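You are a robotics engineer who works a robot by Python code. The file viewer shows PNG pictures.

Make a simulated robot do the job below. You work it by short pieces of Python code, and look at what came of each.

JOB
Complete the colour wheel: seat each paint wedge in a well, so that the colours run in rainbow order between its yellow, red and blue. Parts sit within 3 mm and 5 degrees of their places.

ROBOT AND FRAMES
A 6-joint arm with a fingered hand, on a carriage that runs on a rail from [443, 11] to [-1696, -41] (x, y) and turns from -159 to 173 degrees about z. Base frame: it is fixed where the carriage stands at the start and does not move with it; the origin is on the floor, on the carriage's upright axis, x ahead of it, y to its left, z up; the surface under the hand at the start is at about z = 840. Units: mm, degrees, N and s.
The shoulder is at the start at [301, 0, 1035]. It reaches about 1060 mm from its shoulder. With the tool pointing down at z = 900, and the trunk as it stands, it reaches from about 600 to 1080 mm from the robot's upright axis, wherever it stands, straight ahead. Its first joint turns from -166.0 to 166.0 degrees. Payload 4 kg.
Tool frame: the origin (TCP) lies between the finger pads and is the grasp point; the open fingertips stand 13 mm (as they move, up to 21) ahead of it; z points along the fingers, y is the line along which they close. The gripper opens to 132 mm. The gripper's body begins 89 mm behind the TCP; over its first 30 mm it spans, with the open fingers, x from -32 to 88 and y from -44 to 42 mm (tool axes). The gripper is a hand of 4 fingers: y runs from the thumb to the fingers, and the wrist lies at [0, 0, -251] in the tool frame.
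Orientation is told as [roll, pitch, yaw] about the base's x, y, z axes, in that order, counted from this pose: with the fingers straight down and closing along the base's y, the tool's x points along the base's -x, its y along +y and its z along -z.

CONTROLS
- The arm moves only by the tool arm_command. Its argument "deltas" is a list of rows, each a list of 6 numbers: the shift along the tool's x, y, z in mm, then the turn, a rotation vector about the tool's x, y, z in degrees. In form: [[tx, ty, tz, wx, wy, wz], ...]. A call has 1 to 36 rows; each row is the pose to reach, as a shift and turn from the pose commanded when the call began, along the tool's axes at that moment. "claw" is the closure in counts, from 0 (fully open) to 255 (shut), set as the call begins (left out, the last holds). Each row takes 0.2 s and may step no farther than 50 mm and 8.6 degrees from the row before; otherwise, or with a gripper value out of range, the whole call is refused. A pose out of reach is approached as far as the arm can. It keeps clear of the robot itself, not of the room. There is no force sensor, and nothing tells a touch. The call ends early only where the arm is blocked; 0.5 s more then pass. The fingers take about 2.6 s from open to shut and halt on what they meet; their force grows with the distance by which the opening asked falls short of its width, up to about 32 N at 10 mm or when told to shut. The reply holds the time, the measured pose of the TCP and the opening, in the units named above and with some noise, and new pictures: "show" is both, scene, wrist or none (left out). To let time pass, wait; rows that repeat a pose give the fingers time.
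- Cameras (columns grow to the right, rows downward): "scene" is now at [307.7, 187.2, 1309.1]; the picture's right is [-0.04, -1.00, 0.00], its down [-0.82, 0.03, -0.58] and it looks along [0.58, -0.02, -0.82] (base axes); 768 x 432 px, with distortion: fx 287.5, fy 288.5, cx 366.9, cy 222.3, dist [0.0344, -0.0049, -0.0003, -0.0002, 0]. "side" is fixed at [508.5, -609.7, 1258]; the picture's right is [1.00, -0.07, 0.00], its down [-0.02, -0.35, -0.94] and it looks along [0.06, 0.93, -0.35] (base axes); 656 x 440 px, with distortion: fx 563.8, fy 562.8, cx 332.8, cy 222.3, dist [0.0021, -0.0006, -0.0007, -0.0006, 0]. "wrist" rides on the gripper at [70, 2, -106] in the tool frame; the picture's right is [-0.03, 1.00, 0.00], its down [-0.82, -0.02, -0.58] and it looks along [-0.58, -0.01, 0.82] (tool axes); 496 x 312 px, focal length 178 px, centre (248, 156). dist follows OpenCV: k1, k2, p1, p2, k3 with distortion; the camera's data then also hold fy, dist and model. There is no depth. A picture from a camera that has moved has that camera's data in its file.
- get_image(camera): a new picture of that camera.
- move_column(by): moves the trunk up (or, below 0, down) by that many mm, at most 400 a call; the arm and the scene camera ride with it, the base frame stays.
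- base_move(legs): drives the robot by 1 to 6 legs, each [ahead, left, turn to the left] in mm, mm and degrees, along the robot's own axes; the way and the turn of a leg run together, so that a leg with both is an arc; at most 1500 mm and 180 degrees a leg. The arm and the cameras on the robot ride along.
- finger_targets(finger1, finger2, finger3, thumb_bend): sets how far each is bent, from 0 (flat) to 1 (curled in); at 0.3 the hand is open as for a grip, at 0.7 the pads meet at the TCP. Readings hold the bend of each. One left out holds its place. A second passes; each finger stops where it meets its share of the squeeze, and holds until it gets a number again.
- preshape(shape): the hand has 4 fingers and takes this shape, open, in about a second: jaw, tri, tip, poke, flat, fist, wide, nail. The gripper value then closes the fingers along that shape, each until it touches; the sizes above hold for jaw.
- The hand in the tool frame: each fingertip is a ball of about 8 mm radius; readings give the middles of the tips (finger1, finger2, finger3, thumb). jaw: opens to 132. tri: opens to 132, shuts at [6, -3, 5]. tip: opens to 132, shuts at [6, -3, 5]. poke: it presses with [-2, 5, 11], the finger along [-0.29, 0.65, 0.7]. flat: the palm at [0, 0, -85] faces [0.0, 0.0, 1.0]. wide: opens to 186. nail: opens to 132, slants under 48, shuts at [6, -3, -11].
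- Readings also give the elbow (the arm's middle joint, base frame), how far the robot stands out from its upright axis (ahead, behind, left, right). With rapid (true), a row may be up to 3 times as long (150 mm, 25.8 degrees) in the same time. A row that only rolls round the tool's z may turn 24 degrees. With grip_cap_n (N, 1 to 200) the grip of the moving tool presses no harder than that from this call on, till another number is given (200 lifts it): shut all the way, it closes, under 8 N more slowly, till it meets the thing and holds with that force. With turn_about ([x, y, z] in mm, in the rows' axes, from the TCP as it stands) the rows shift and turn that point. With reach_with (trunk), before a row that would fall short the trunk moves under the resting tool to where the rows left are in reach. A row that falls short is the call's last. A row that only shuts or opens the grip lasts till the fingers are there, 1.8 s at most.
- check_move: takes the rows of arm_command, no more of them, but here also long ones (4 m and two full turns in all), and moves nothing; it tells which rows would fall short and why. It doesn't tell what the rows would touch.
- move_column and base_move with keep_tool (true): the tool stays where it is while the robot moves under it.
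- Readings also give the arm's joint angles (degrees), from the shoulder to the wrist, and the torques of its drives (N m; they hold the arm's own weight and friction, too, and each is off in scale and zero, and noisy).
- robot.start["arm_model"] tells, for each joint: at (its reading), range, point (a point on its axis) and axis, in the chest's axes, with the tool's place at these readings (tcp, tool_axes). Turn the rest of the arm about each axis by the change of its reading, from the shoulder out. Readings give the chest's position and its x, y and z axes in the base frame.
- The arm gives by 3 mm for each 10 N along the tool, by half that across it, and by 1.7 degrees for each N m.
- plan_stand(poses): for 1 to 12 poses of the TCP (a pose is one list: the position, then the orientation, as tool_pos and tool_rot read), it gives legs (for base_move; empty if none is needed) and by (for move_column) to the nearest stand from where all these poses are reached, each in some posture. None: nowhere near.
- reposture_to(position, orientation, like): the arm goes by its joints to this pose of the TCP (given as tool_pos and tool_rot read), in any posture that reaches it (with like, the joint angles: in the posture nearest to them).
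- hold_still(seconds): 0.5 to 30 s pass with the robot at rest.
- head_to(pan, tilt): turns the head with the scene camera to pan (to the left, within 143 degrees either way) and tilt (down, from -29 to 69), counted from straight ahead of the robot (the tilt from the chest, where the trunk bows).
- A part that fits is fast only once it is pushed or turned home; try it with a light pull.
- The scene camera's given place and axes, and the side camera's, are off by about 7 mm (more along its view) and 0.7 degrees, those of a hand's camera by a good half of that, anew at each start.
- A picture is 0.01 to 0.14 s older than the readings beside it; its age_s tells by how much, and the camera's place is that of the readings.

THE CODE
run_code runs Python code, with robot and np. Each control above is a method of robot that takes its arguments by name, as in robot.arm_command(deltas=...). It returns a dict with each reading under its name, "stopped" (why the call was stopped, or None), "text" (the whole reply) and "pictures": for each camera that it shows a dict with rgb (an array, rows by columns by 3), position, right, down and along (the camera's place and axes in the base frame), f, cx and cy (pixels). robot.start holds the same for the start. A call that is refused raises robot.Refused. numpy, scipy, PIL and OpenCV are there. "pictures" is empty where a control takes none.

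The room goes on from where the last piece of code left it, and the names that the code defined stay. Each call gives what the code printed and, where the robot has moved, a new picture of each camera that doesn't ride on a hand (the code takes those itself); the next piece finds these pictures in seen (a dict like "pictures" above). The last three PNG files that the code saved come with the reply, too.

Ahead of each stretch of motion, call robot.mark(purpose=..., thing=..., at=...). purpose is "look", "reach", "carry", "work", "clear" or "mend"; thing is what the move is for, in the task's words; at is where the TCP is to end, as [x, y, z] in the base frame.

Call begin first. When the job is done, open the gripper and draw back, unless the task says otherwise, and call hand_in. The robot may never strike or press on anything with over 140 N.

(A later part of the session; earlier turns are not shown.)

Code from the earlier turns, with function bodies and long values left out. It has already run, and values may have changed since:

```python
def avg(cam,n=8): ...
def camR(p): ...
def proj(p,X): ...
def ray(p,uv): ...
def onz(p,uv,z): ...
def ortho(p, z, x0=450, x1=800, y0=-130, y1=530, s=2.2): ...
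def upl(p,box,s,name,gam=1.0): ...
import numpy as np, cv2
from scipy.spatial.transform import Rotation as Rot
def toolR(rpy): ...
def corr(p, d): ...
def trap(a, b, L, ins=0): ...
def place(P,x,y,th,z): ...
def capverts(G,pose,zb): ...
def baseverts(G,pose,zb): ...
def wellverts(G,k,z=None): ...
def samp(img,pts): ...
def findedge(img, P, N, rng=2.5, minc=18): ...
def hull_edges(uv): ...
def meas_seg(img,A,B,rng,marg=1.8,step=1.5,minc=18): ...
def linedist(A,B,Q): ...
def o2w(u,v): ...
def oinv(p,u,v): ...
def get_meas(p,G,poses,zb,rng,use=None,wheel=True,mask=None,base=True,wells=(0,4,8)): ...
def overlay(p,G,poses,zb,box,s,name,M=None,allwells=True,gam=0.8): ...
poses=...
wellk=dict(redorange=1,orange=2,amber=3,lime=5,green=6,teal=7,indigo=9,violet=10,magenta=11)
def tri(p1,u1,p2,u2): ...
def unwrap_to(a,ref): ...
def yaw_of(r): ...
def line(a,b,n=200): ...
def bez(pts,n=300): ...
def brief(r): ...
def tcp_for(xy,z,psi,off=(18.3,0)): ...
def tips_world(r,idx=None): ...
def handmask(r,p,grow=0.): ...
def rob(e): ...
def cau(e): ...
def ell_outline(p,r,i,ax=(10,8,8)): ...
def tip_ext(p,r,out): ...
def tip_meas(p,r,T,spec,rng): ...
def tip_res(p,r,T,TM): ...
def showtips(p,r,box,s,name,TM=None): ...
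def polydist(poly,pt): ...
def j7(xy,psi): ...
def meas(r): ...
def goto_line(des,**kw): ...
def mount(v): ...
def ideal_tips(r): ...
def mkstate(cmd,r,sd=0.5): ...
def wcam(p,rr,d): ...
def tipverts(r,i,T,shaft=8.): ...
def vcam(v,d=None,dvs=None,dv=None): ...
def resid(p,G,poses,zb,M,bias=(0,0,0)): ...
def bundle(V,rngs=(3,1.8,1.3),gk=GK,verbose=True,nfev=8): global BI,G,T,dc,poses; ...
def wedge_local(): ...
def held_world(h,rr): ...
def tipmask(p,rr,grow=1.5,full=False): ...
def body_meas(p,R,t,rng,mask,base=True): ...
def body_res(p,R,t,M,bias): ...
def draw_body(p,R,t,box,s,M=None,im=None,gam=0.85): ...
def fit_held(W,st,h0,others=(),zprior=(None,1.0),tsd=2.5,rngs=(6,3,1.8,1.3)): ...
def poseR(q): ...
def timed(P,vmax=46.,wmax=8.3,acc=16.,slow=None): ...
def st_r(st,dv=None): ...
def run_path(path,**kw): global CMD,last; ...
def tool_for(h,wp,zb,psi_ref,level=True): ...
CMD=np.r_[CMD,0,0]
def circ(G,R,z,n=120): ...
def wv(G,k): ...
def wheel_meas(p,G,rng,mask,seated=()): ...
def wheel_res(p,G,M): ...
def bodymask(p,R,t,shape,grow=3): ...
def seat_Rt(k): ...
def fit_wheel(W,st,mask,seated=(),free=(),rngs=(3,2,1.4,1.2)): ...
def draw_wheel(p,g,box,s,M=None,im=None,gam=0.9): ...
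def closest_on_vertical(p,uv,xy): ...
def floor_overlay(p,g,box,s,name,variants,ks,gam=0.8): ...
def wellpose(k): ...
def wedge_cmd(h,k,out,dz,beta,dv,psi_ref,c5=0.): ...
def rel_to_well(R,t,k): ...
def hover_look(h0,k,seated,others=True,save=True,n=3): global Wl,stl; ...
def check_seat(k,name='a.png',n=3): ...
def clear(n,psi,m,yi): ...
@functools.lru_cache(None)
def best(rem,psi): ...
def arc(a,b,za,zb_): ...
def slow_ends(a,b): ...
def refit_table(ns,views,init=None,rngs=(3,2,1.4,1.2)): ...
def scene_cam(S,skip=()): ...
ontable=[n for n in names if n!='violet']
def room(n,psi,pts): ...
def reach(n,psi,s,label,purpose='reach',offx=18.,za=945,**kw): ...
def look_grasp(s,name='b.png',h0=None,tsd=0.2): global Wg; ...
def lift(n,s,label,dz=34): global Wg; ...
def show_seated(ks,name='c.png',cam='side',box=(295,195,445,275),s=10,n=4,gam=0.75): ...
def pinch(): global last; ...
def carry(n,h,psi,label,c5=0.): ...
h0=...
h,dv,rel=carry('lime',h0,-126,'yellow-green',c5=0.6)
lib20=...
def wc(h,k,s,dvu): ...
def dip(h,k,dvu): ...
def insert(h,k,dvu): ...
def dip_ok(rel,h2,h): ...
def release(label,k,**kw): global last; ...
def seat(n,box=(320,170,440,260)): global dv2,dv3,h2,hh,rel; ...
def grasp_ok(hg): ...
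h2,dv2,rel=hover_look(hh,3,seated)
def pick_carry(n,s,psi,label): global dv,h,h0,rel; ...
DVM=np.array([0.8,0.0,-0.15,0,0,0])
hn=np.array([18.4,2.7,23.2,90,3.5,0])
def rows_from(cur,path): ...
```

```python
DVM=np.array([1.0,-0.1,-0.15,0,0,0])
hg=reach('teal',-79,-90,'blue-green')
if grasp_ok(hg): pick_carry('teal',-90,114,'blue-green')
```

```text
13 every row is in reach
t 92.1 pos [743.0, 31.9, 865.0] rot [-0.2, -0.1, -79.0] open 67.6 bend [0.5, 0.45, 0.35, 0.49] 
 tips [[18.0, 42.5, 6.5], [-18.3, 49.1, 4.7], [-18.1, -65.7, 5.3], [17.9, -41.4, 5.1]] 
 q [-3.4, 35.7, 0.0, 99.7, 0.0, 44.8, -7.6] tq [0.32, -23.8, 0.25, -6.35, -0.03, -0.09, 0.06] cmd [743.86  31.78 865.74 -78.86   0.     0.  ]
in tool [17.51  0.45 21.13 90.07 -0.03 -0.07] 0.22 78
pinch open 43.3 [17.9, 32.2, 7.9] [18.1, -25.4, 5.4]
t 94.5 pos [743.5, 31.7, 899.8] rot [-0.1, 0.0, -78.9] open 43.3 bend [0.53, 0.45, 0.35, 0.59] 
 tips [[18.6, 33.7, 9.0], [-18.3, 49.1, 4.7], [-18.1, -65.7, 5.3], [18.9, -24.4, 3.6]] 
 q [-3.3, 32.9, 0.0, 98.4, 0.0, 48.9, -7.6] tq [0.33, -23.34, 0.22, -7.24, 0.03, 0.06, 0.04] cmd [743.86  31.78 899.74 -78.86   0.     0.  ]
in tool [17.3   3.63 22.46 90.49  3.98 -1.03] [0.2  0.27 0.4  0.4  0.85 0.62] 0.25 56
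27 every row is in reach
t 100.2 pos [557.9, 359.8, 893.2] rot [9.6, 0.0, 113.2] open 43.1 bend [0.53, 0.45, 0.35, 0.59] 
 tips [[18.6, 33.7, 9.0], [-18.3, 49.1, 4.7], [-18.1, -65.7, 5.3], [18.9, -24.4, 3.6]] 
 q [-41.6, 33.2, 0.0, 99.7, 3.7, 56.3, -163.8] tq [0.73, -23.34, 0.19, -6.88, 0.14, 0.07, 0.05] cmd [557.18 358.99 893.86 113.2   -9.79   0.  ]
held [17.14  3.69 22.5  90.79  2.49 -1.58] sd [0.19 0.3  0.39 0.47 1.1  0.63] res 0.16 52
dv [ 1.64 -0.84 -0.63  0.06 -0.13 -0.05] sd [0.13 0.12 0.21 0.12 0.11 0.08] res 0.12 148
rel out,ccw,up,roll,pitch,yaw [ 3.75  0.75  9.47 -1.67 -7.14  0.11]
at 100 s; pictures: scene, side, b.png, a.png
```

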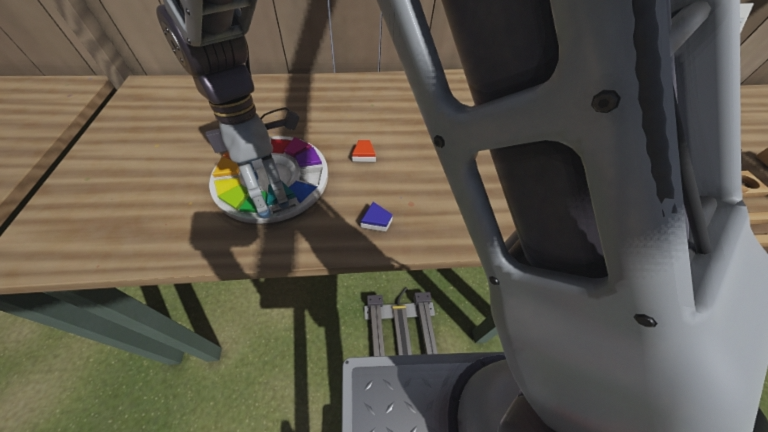

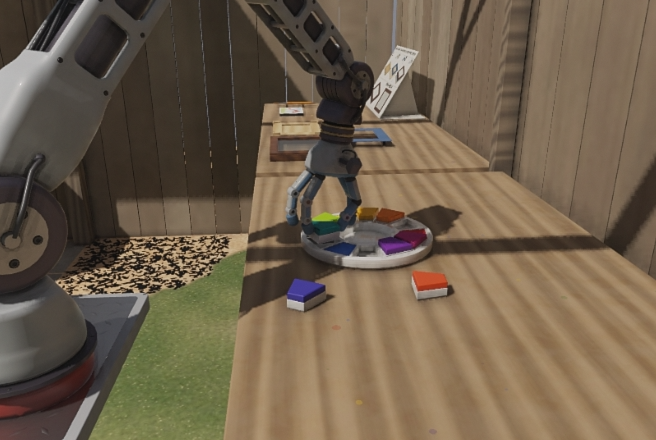

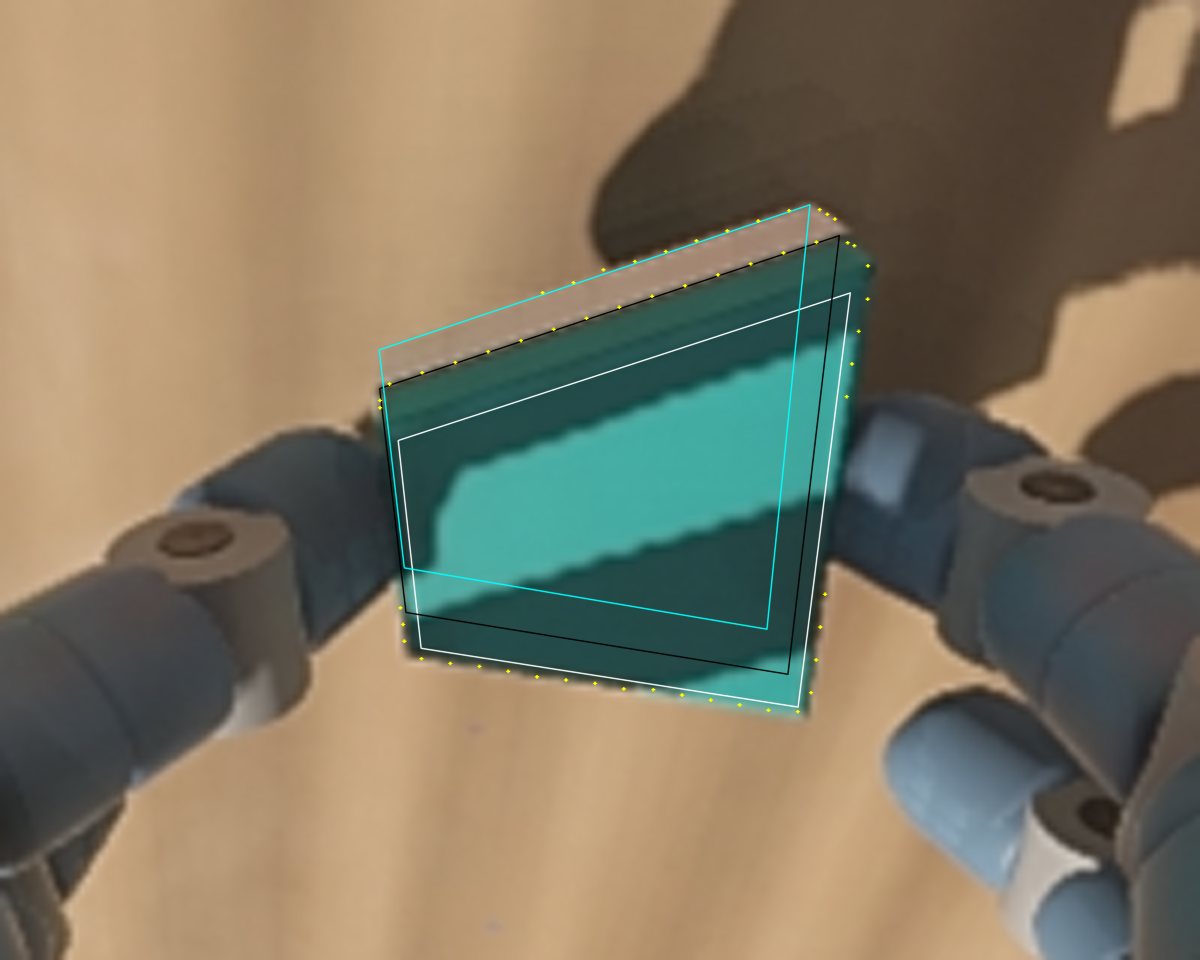

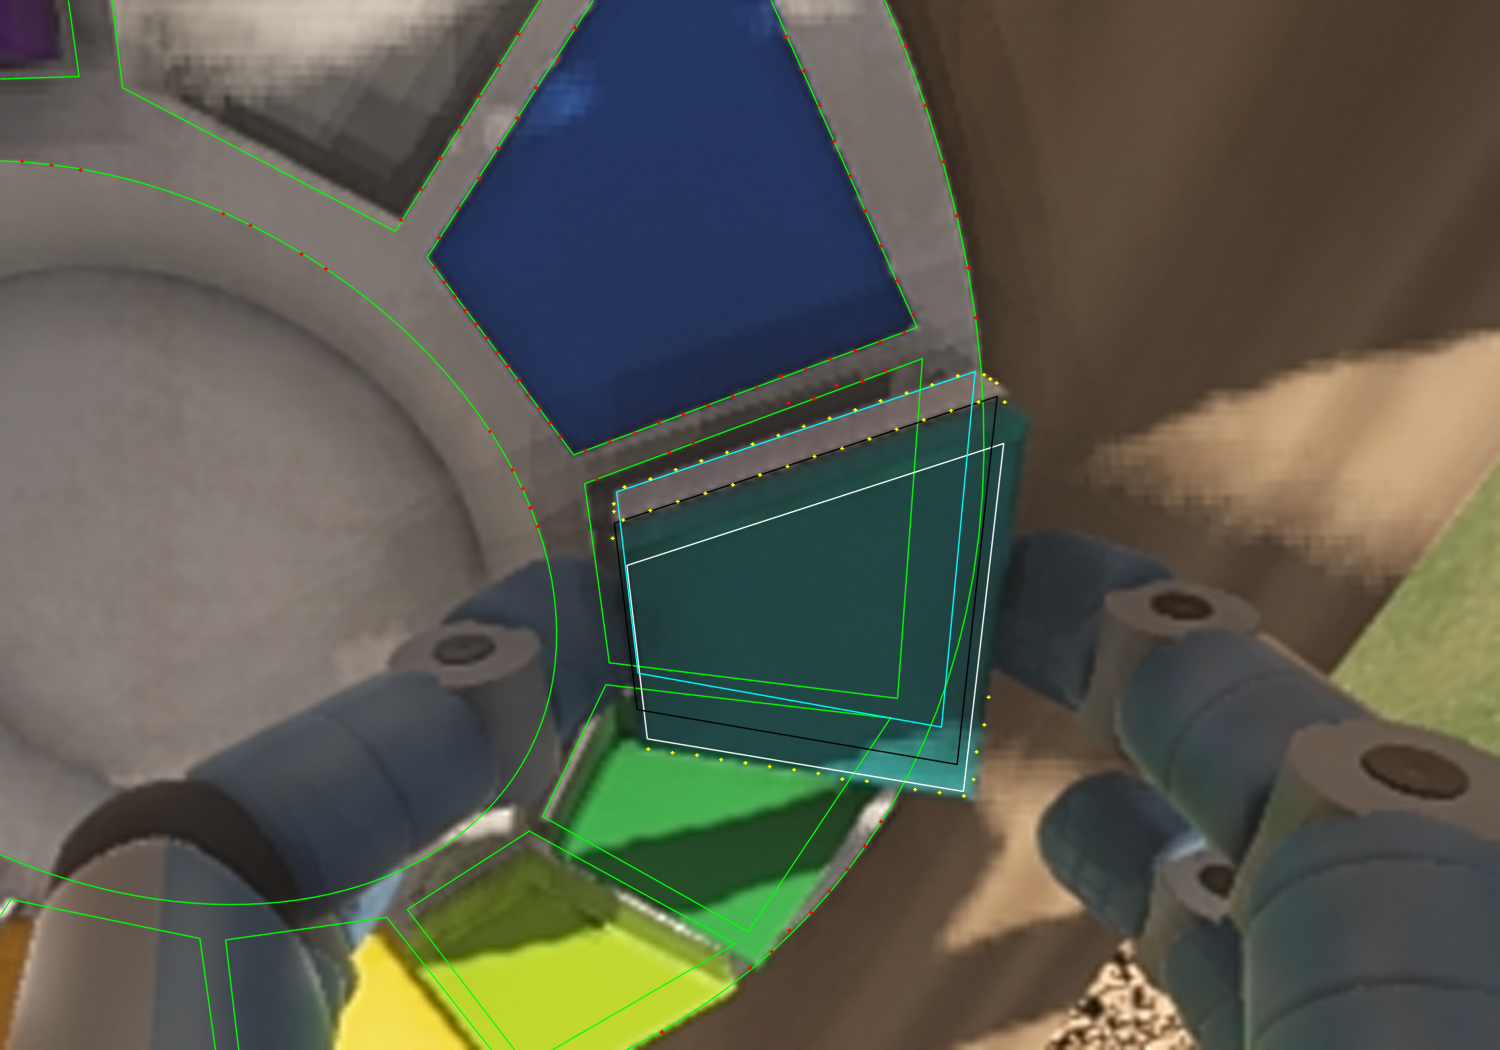

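```python
exec(lib20.replace("(-0.3,-7.3,1.5)","(-0.3,-6.6,1.0)").replace("(-0.7,-5.2,2.8)","(-0.7,-4.8,2.6)"))
seat('teal',box=(270,180,390,270))
```

```text
t 101.1 pos [557.1, 359.4, 885.3] rot [9.3, 0.1, 113.2] open 43.1 bend [0.53, 0.45, 0.35, 0.59] 
 tips [[18.6, 33.7, 9.0], [-18.3, 49.1, 4.7], [-18.1, -65.7, 5.3], [18.9, -24.4, 3.6]] 
 q [-41.9, 33.8, 0.0, 100.2, 3.4, 54.9, -163.3] tq [-0.09, -20.94, 0.21, -5.95, -0.02, 0.17, 0.09] cmd [556.66 359.26 884.46 113.09  -9.14   0.  ]
held [17.22  4.5  22.2  90.96  1.25 -1.6 ] sd [0.24 0.41 0.44 0.55 1.49 0.83] res 0.22 51
dv [ 1.47  0.04  0.09 -0.07 -0.01 -0.  ] sd [0.11 0.12 0.2  0.12 0.11 0.08] res 0.11 125
rel out,ccw,up,roll,pitch,yaw [ 4.51 -0.48  1.17 -1.64 -7.88  0.22]
t 102.4 pos [558.1, 361.0, 878.4] rot [3.5, -0.1, 113.1] open 43.1 bend [0.53, 0.45, 0.35, 0.59] 
 tips [[17.6, 34.5, 9.1], [-18.3, 49.1, 4.7], [-18.1, -65.7, 5.3], [18.3, -22.6, 3.6]] 
 q [-42.5, 31.8, 0.0, 104.7, 1.8, 46.7, -161.8] tq [0.36, -22.17, 0.19, -6.55, 0.08, 0.06, 0.01] cmd [558.93 359.95 877.86 112.96  -3.51   0.  ]
end dv [ 1.46 -0.02 -0.41  0.13 -0.02  0.13] rel if unmoved in hand [-0.52 -0.19 -6.89 -1.53 -0.92  0.11]
at 102 s; pictures: scene, side, a.png, b.png
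```

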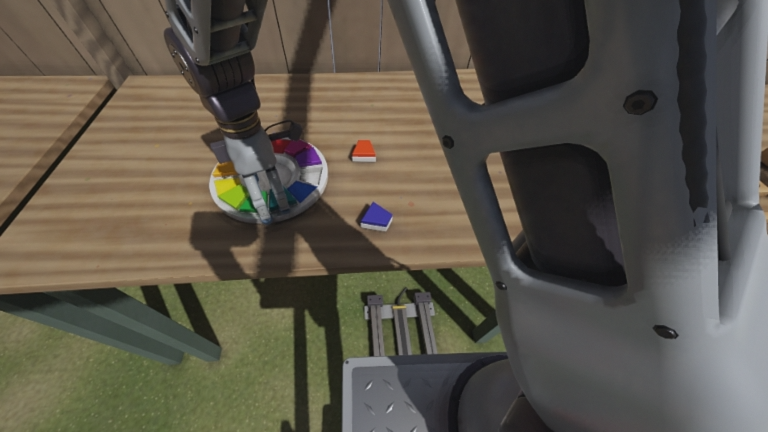

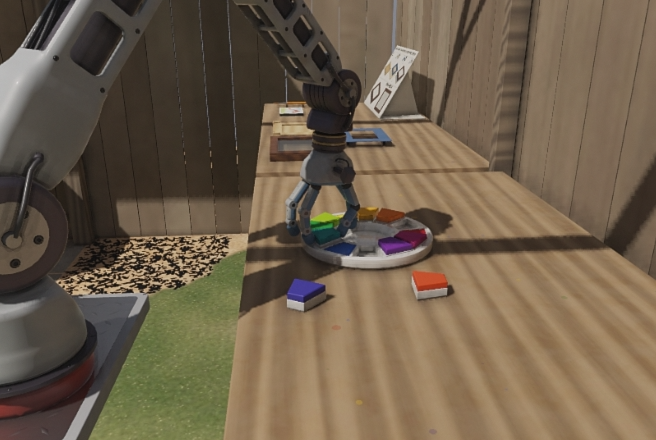

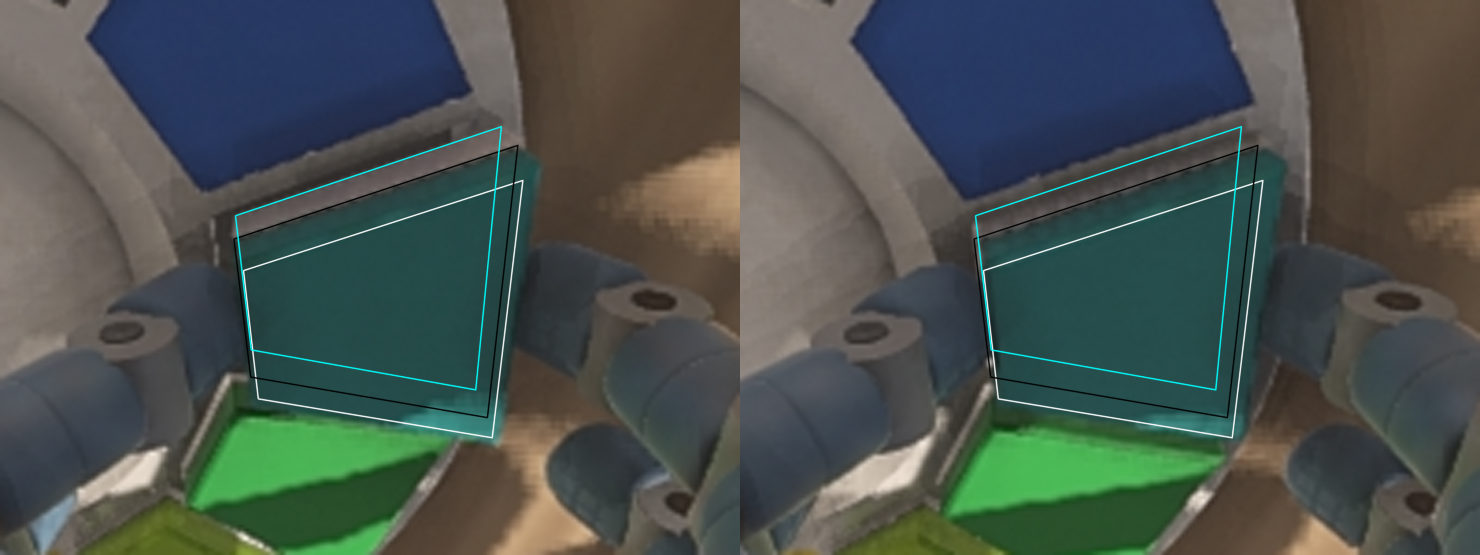

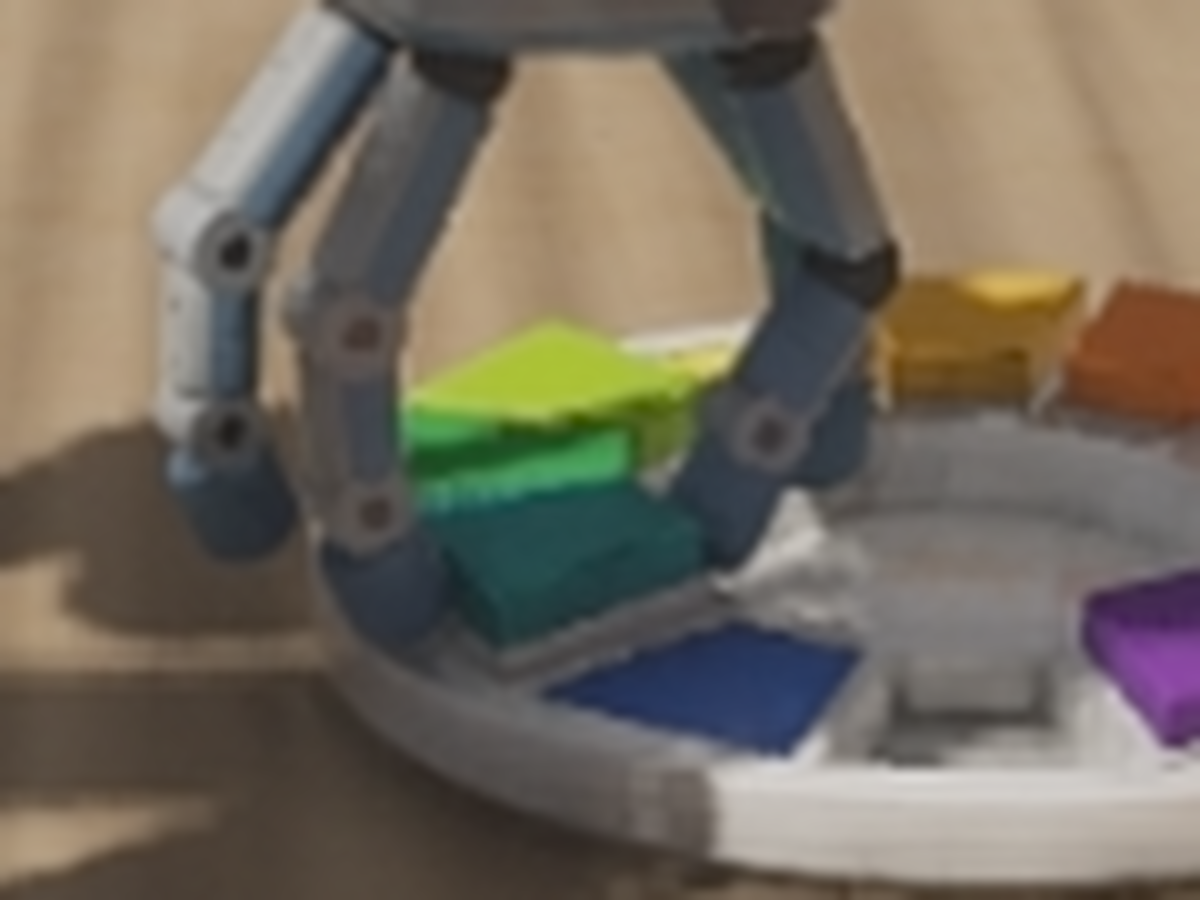

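```python
release('blue-green',7)
```

```text
t 103.3 pos [557.9, 361.0, 878.5] rot [3.4, -0.2, 113.0] open 67.0 bend [0.5, 0.45, 0.35, 0.47] 
 tips [[17.5, 41.0, 5.6], [-18.3, 49.1, 4.7], [-18.1, -65.7, 5.3], [17.6, -41.5, 5.0]] 
 q [-42.5, 31.8, 0.0, 104.7, 1.8, 46.7, -161.9] tq [0.35, -21.82, 0.33, -6.55, 0.05, 0.06, 0.03] cmd [558.93 359.95 877.86 112.96  -3.51   0.  ]
dv [ 1.23 -0.08 -0.2   0.13  0.    0.13]
at 103 s; pictures: scene, side, a.png, c.png
```

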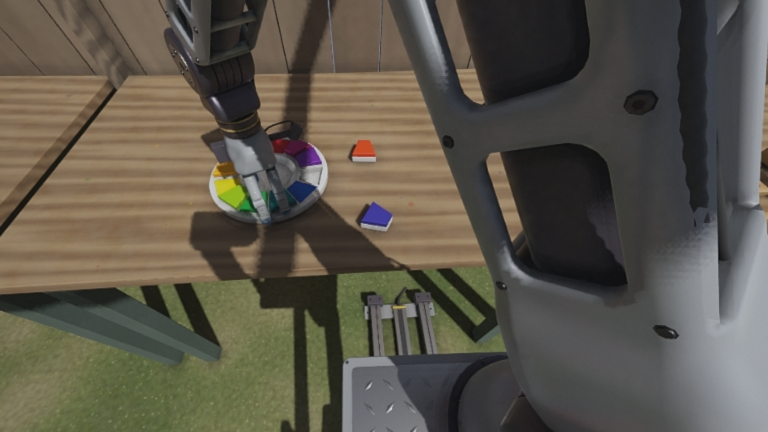

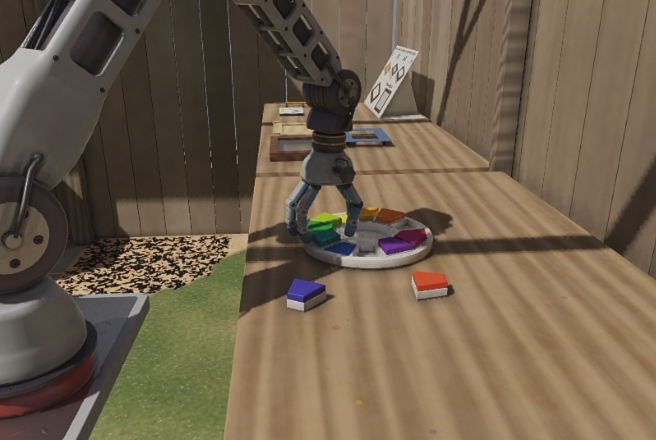

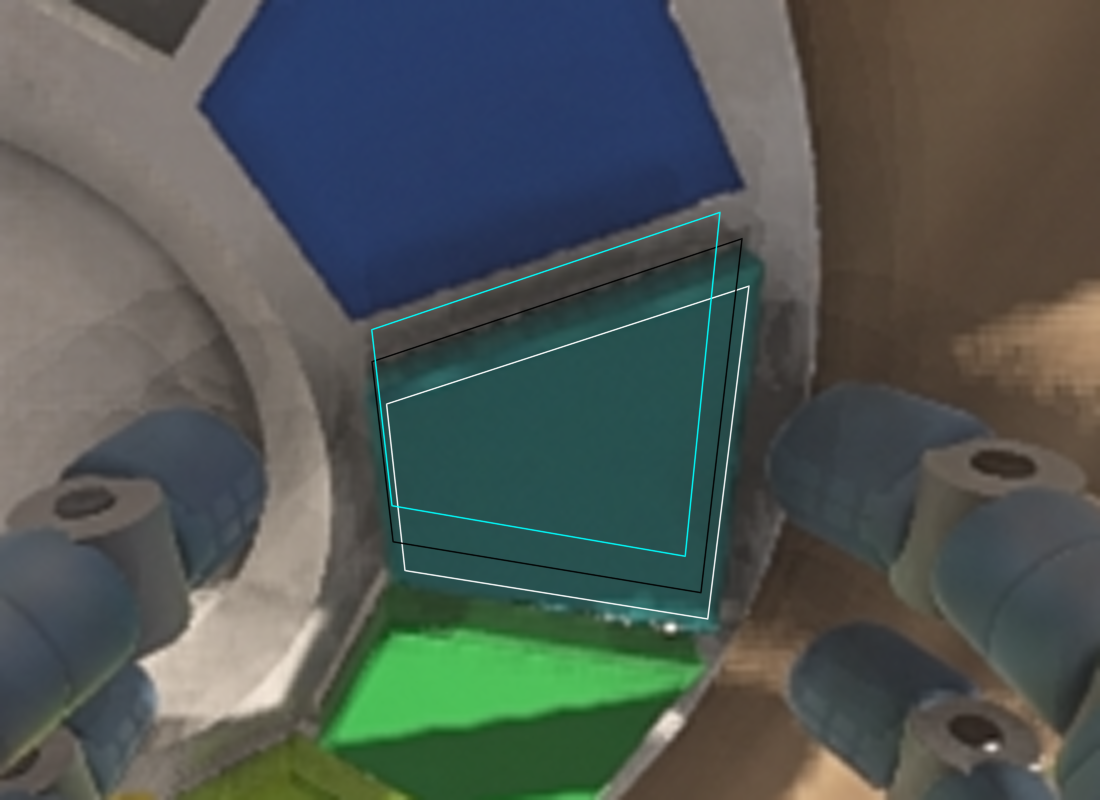

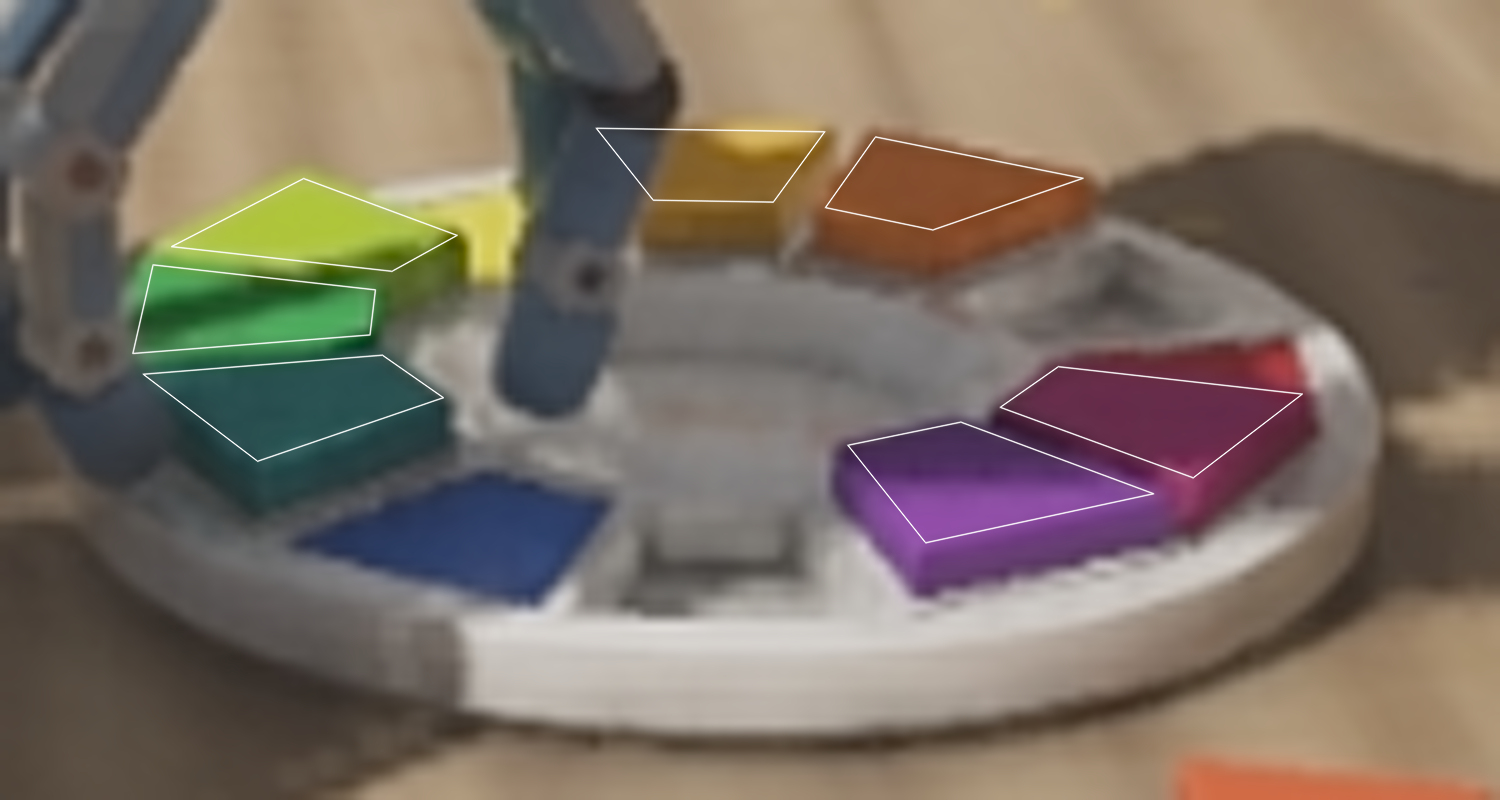

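```python
hg=reach('redorange',87,-90,'red-orange')
if grasp_ok(hg): pick_carry('redorange',-90,-66,'red-orange')
```

```text
10 every row is in reach
t 105.8 pos [716.0, 188.6, 867.3] rot [0.1, 0.2, 87.2] open 66.7 bend [0.5, 0.45, 0.35, 0.5] 
 tips [[18.2, 41.2, 5.7], [-18.3, 49.1, 4.7], [-18.1, -65.7, 5.3], [18.0, -41.0, 5.9]] 
 q [-19.5, 36.0, 0.0, 98.8, -0.2, 45.4, -157.4] tq [0.37, -23.6, 0.33, -6.54, -0.09, -0.09, 0.08] cmd [715.66 188.24 865.74  87.28   0.     0.  ]
in tool [18.75  0.07 23.21 90.13 -0.02 -0.04] 0.18 77
pinch open 43.0 [17.9, 32.0, 8.9] [18.6, -26.0, 4.3]
t 108.3 pos [717.2, 189.8, 900.2] rot [0.0, 0.2, 87.2] open 43.0 bend [0.54, 0.45, 0.35, 0.59] 
 tips [[18.2, 33.7, 8.7], [-18.3, 49.1, 4.7], [-18.1, -65.7, 5.3], [18.8, -25.4, 5.0]] 
 q [-19.4, 33.4, 0.0, 97.4, -0.2, 49.3, -157.5] tq [0.57, -22.94, 0.23, -7.24, -0.03, 0.0, 0.01] cmd [715.66 188.24 899.74  87.28   0.     0.  ]
in tool [19.53  2.96 24.04 89.14  3.52  0.49] [0.17 0.26 0.37 0.36 0.84 0.57] 0.11 62
23 every row is in reach
t 113.3 pos [725.7, 392.3, 896.5] rot [9.4, -0.1, -65.4] open 43.0 bend [0.54, 0.45, 0.35, 0.59] 
 tips [[18.2, 33.7, 8.7], [-18.3, 49.1, 4.7], [-18.1, -65.7, 5.3], [18.8, -25.4, 5.0]] 
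 q [-36.2, 41.2, 0.0, 83.8, -2.7, 45.8, 13.5] tq [0.72, -27.0, 0.19, -7.57, 0.07, -0.31, 0.0] cmd [724.91 392.33 895.51 -65.44  -9.56   0.  ]
held [19.63  3.08 24.17 88.69  3.16 -1.19] sd [0.18 0.32 0.36 0.38 1.03 0.7 ] res 0.2 55
dv [ 1.11  0.8   0.88 -0.11  0.05  0.05] sd [0.17 0.22 0.24 0.13 0.13 0.12] res 0.13 111
rel out,ccw,up,roll,pitch,yaw [ 4.22  0.85 10.83 -1.14 -6.33 -0.49]
at 113 s; pictures: scene, side, b.png, a.png
```

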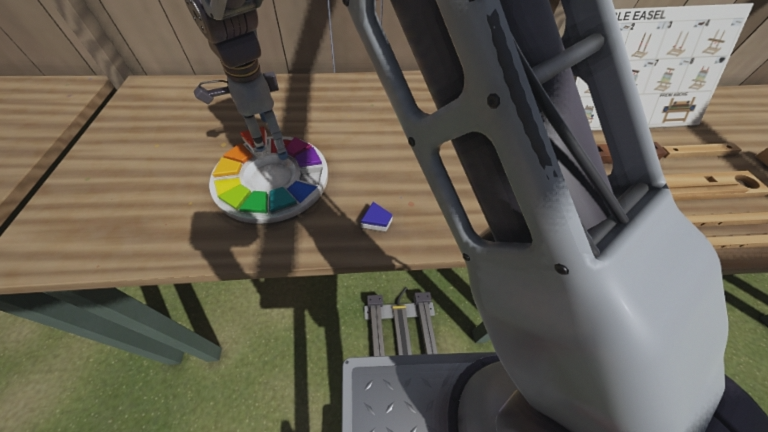

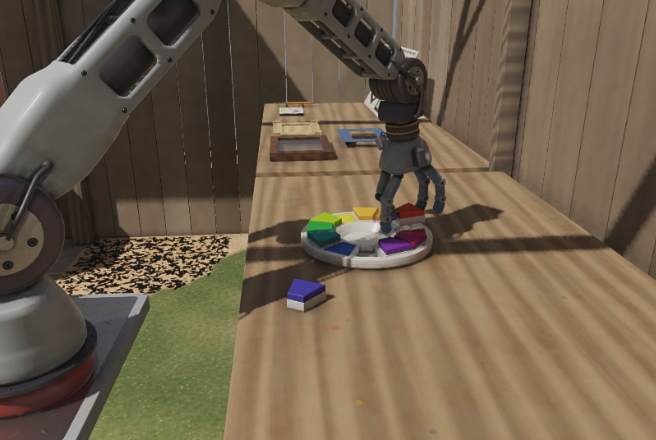

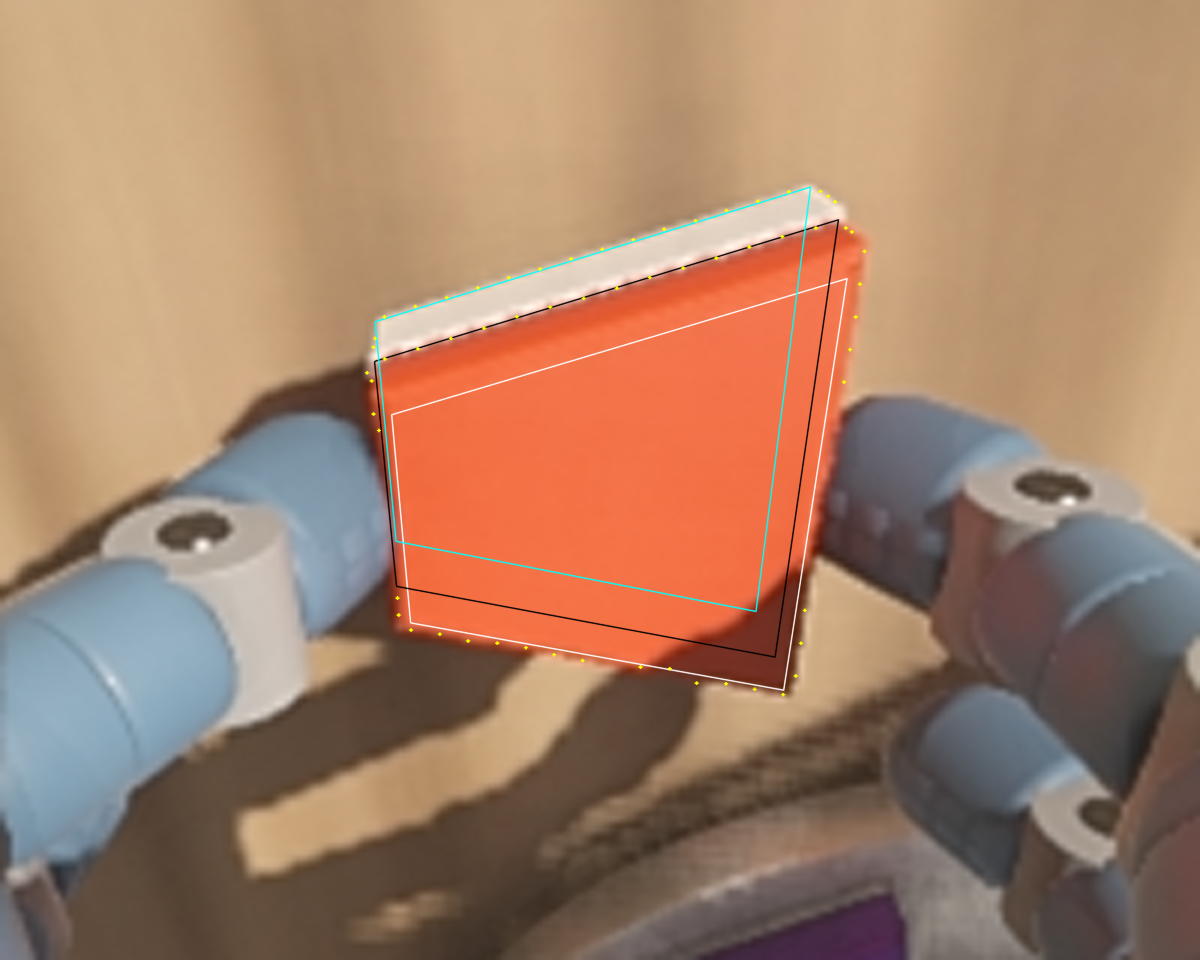

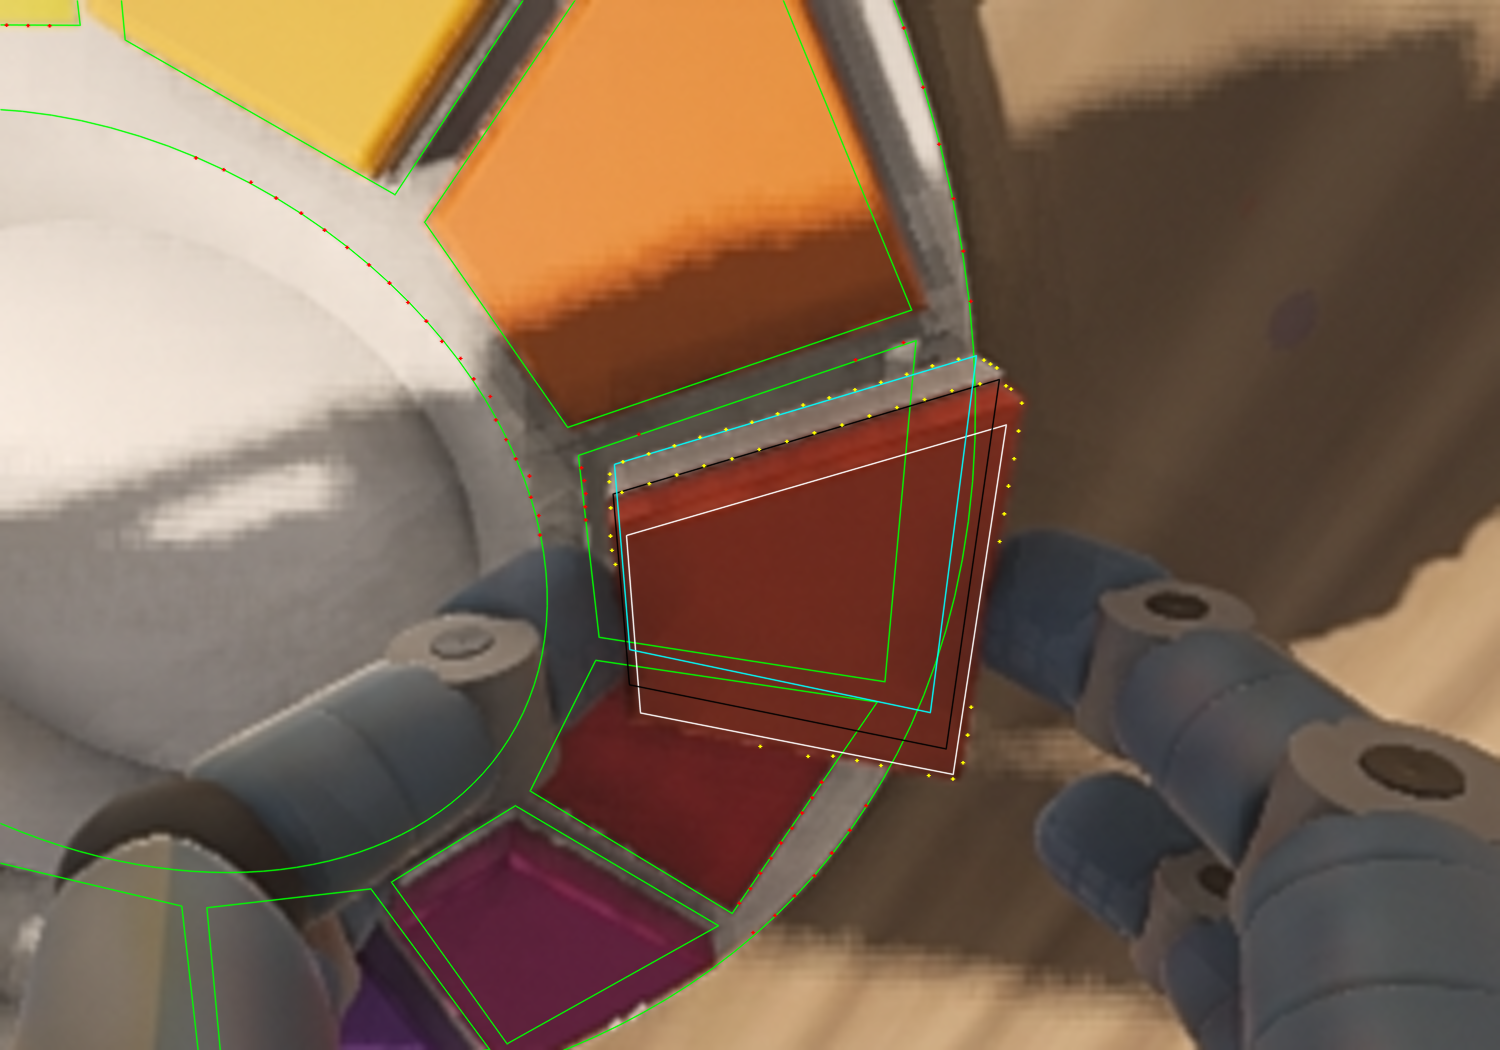

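```python
exec(lib20.replace("(-0.3,-7.3,1.5)","(-0.3,-7.8,1.0)").replace("(-0.7,-5.2,2.8)","(-0.7,-5.3,2.6)"))
seat('redorange',box=(340,170,460,260))
```

```text
t 114.2 pos [725.8, 392.5, 888.3] rot [9.5, 0.0, -65.4] open 43.0 bend [0.54, 0.45, 0.35, 0.59] 
 tips [[18.2, 33.7, 8.7], [-18.3, 49.1, 4.7], [-18.1, -65.7, 5.3], [18.8, -25.4, 5.0]] 
 q [-36.1, 41.8, 0.0, 84.4, -2.7, 44.5, 13.4] tq [0.35, -24.91, 0.18, -7.35, 0.01, -0.17, 0.09] cmd [725.12 391.85 885.22 -65.25  -9.36   0.  ]
held [19.57  3.63 23.88 89.09  2.06 -2.  ] sd [0.19 0.41 0.41 0.44 1.22 0.73] res 0.18 47
dv [ 1.24  0.74  1.67  0.07 -0.09 -0.08] sd [0.18 0.25 0.22 0.13 0.13 0.14] res 0.13 95
rel out,ccw,up,roll,pitch,yaw [ 4.79  0.23  1.75 -1.84 -7.44 -0.11]
dip doubtful
at 114 s; pictures: scene, side, a.png, b.png
```

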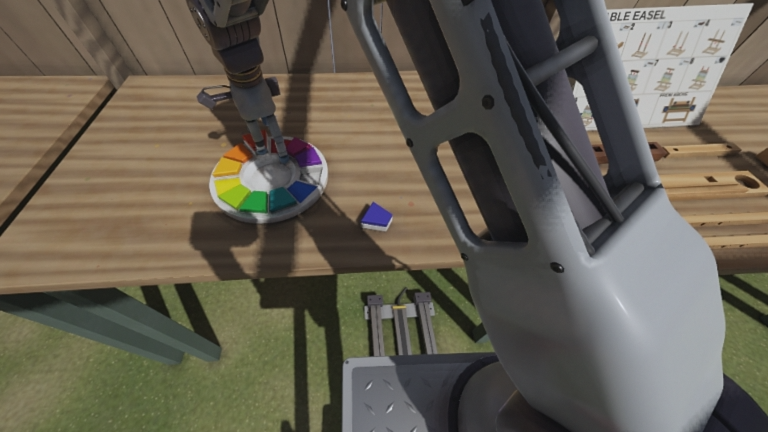

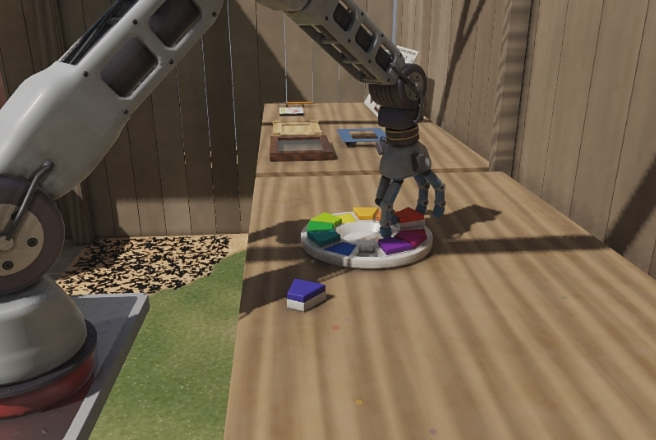

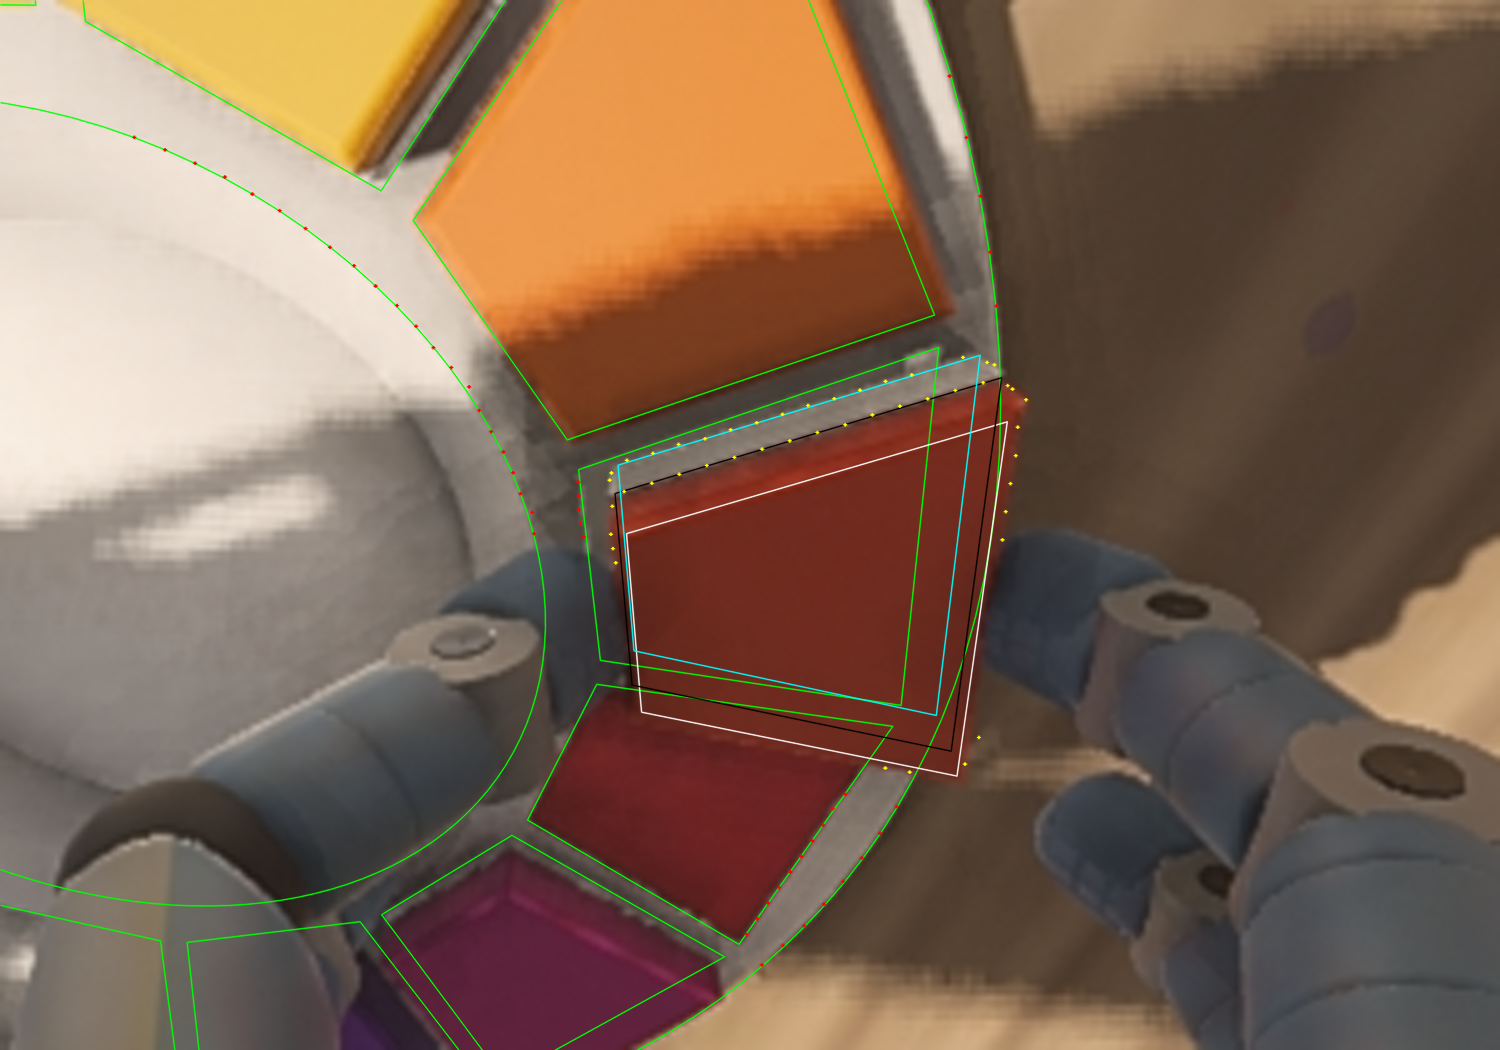

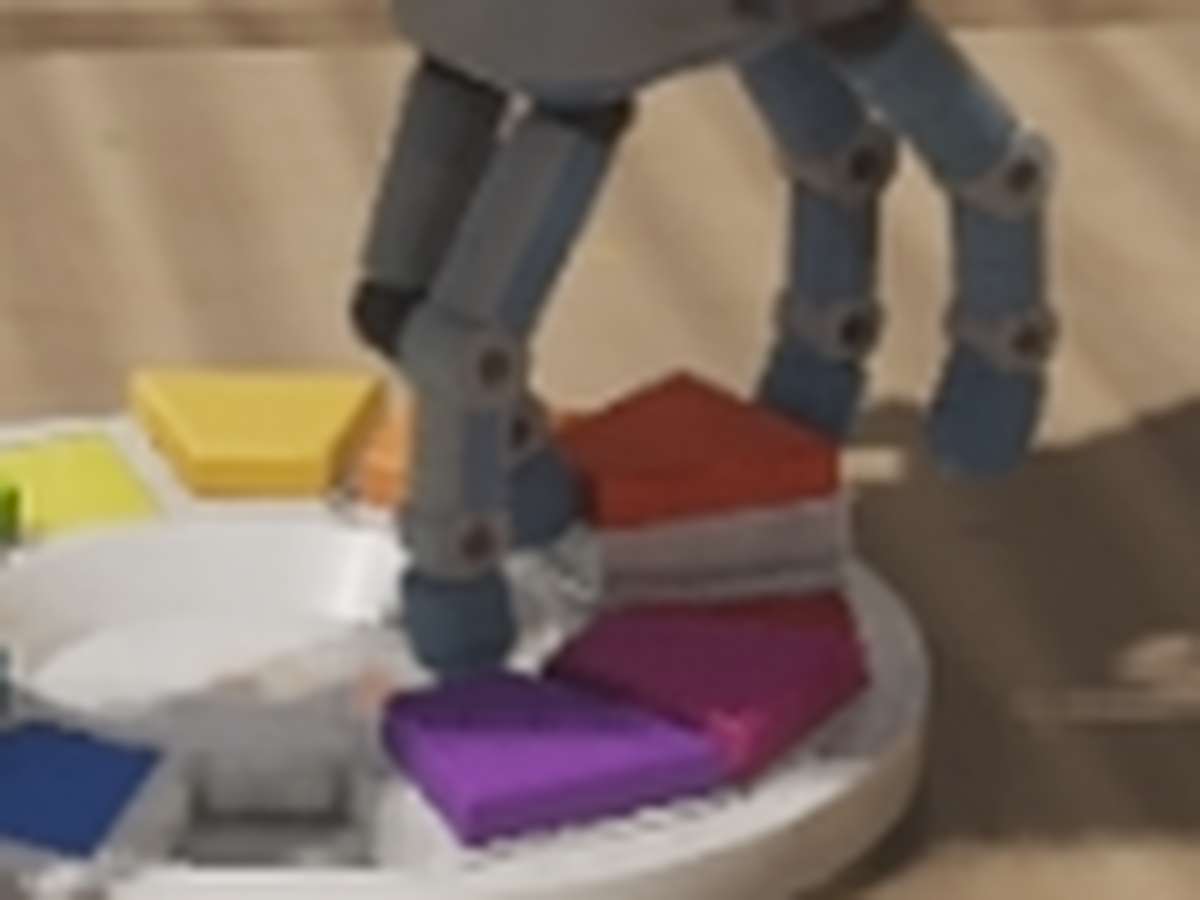

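```python
hh=(h0+h+h2)/3; dv3=insert(hh,1,0.45*dv2+0.25*dv+0.3*DVM)
upl(avg('side',3),(340,170,460,260),10,'b.png',0.8)
```

```text
t 115.5 pos [724.2, 391.7, 878.3] rot [3.9, -0.2, -65.1] open 43.1 bend [0.53, 0.45, 0.35, 0.6] 
 tips [[18.0, 34.8, 8.8], [-18.3, 49.1, 4.7], [-18.1, -65.7, 5.3], [19.0, -24.6, 4.8]] 
 q [-35.8, 44.9, 0.0, 79.3, -1.1, 52.0, 11.8] tq [-0.24, -27.19, 0.19, -7.58, 0.12, -0.16, -0.01] cmd [722.96 390.9  877.22 -65.25  -3.93   0.  ]
end dv [ 1.2   1.08  0.13 -0.08 -0.02  0.1 ] rel if unmoved in hand [-0.07  0.48 -8.62 -0.96 -1.01  0.09]
at 116 s; pictures: scene, side, a.png, b.png
```

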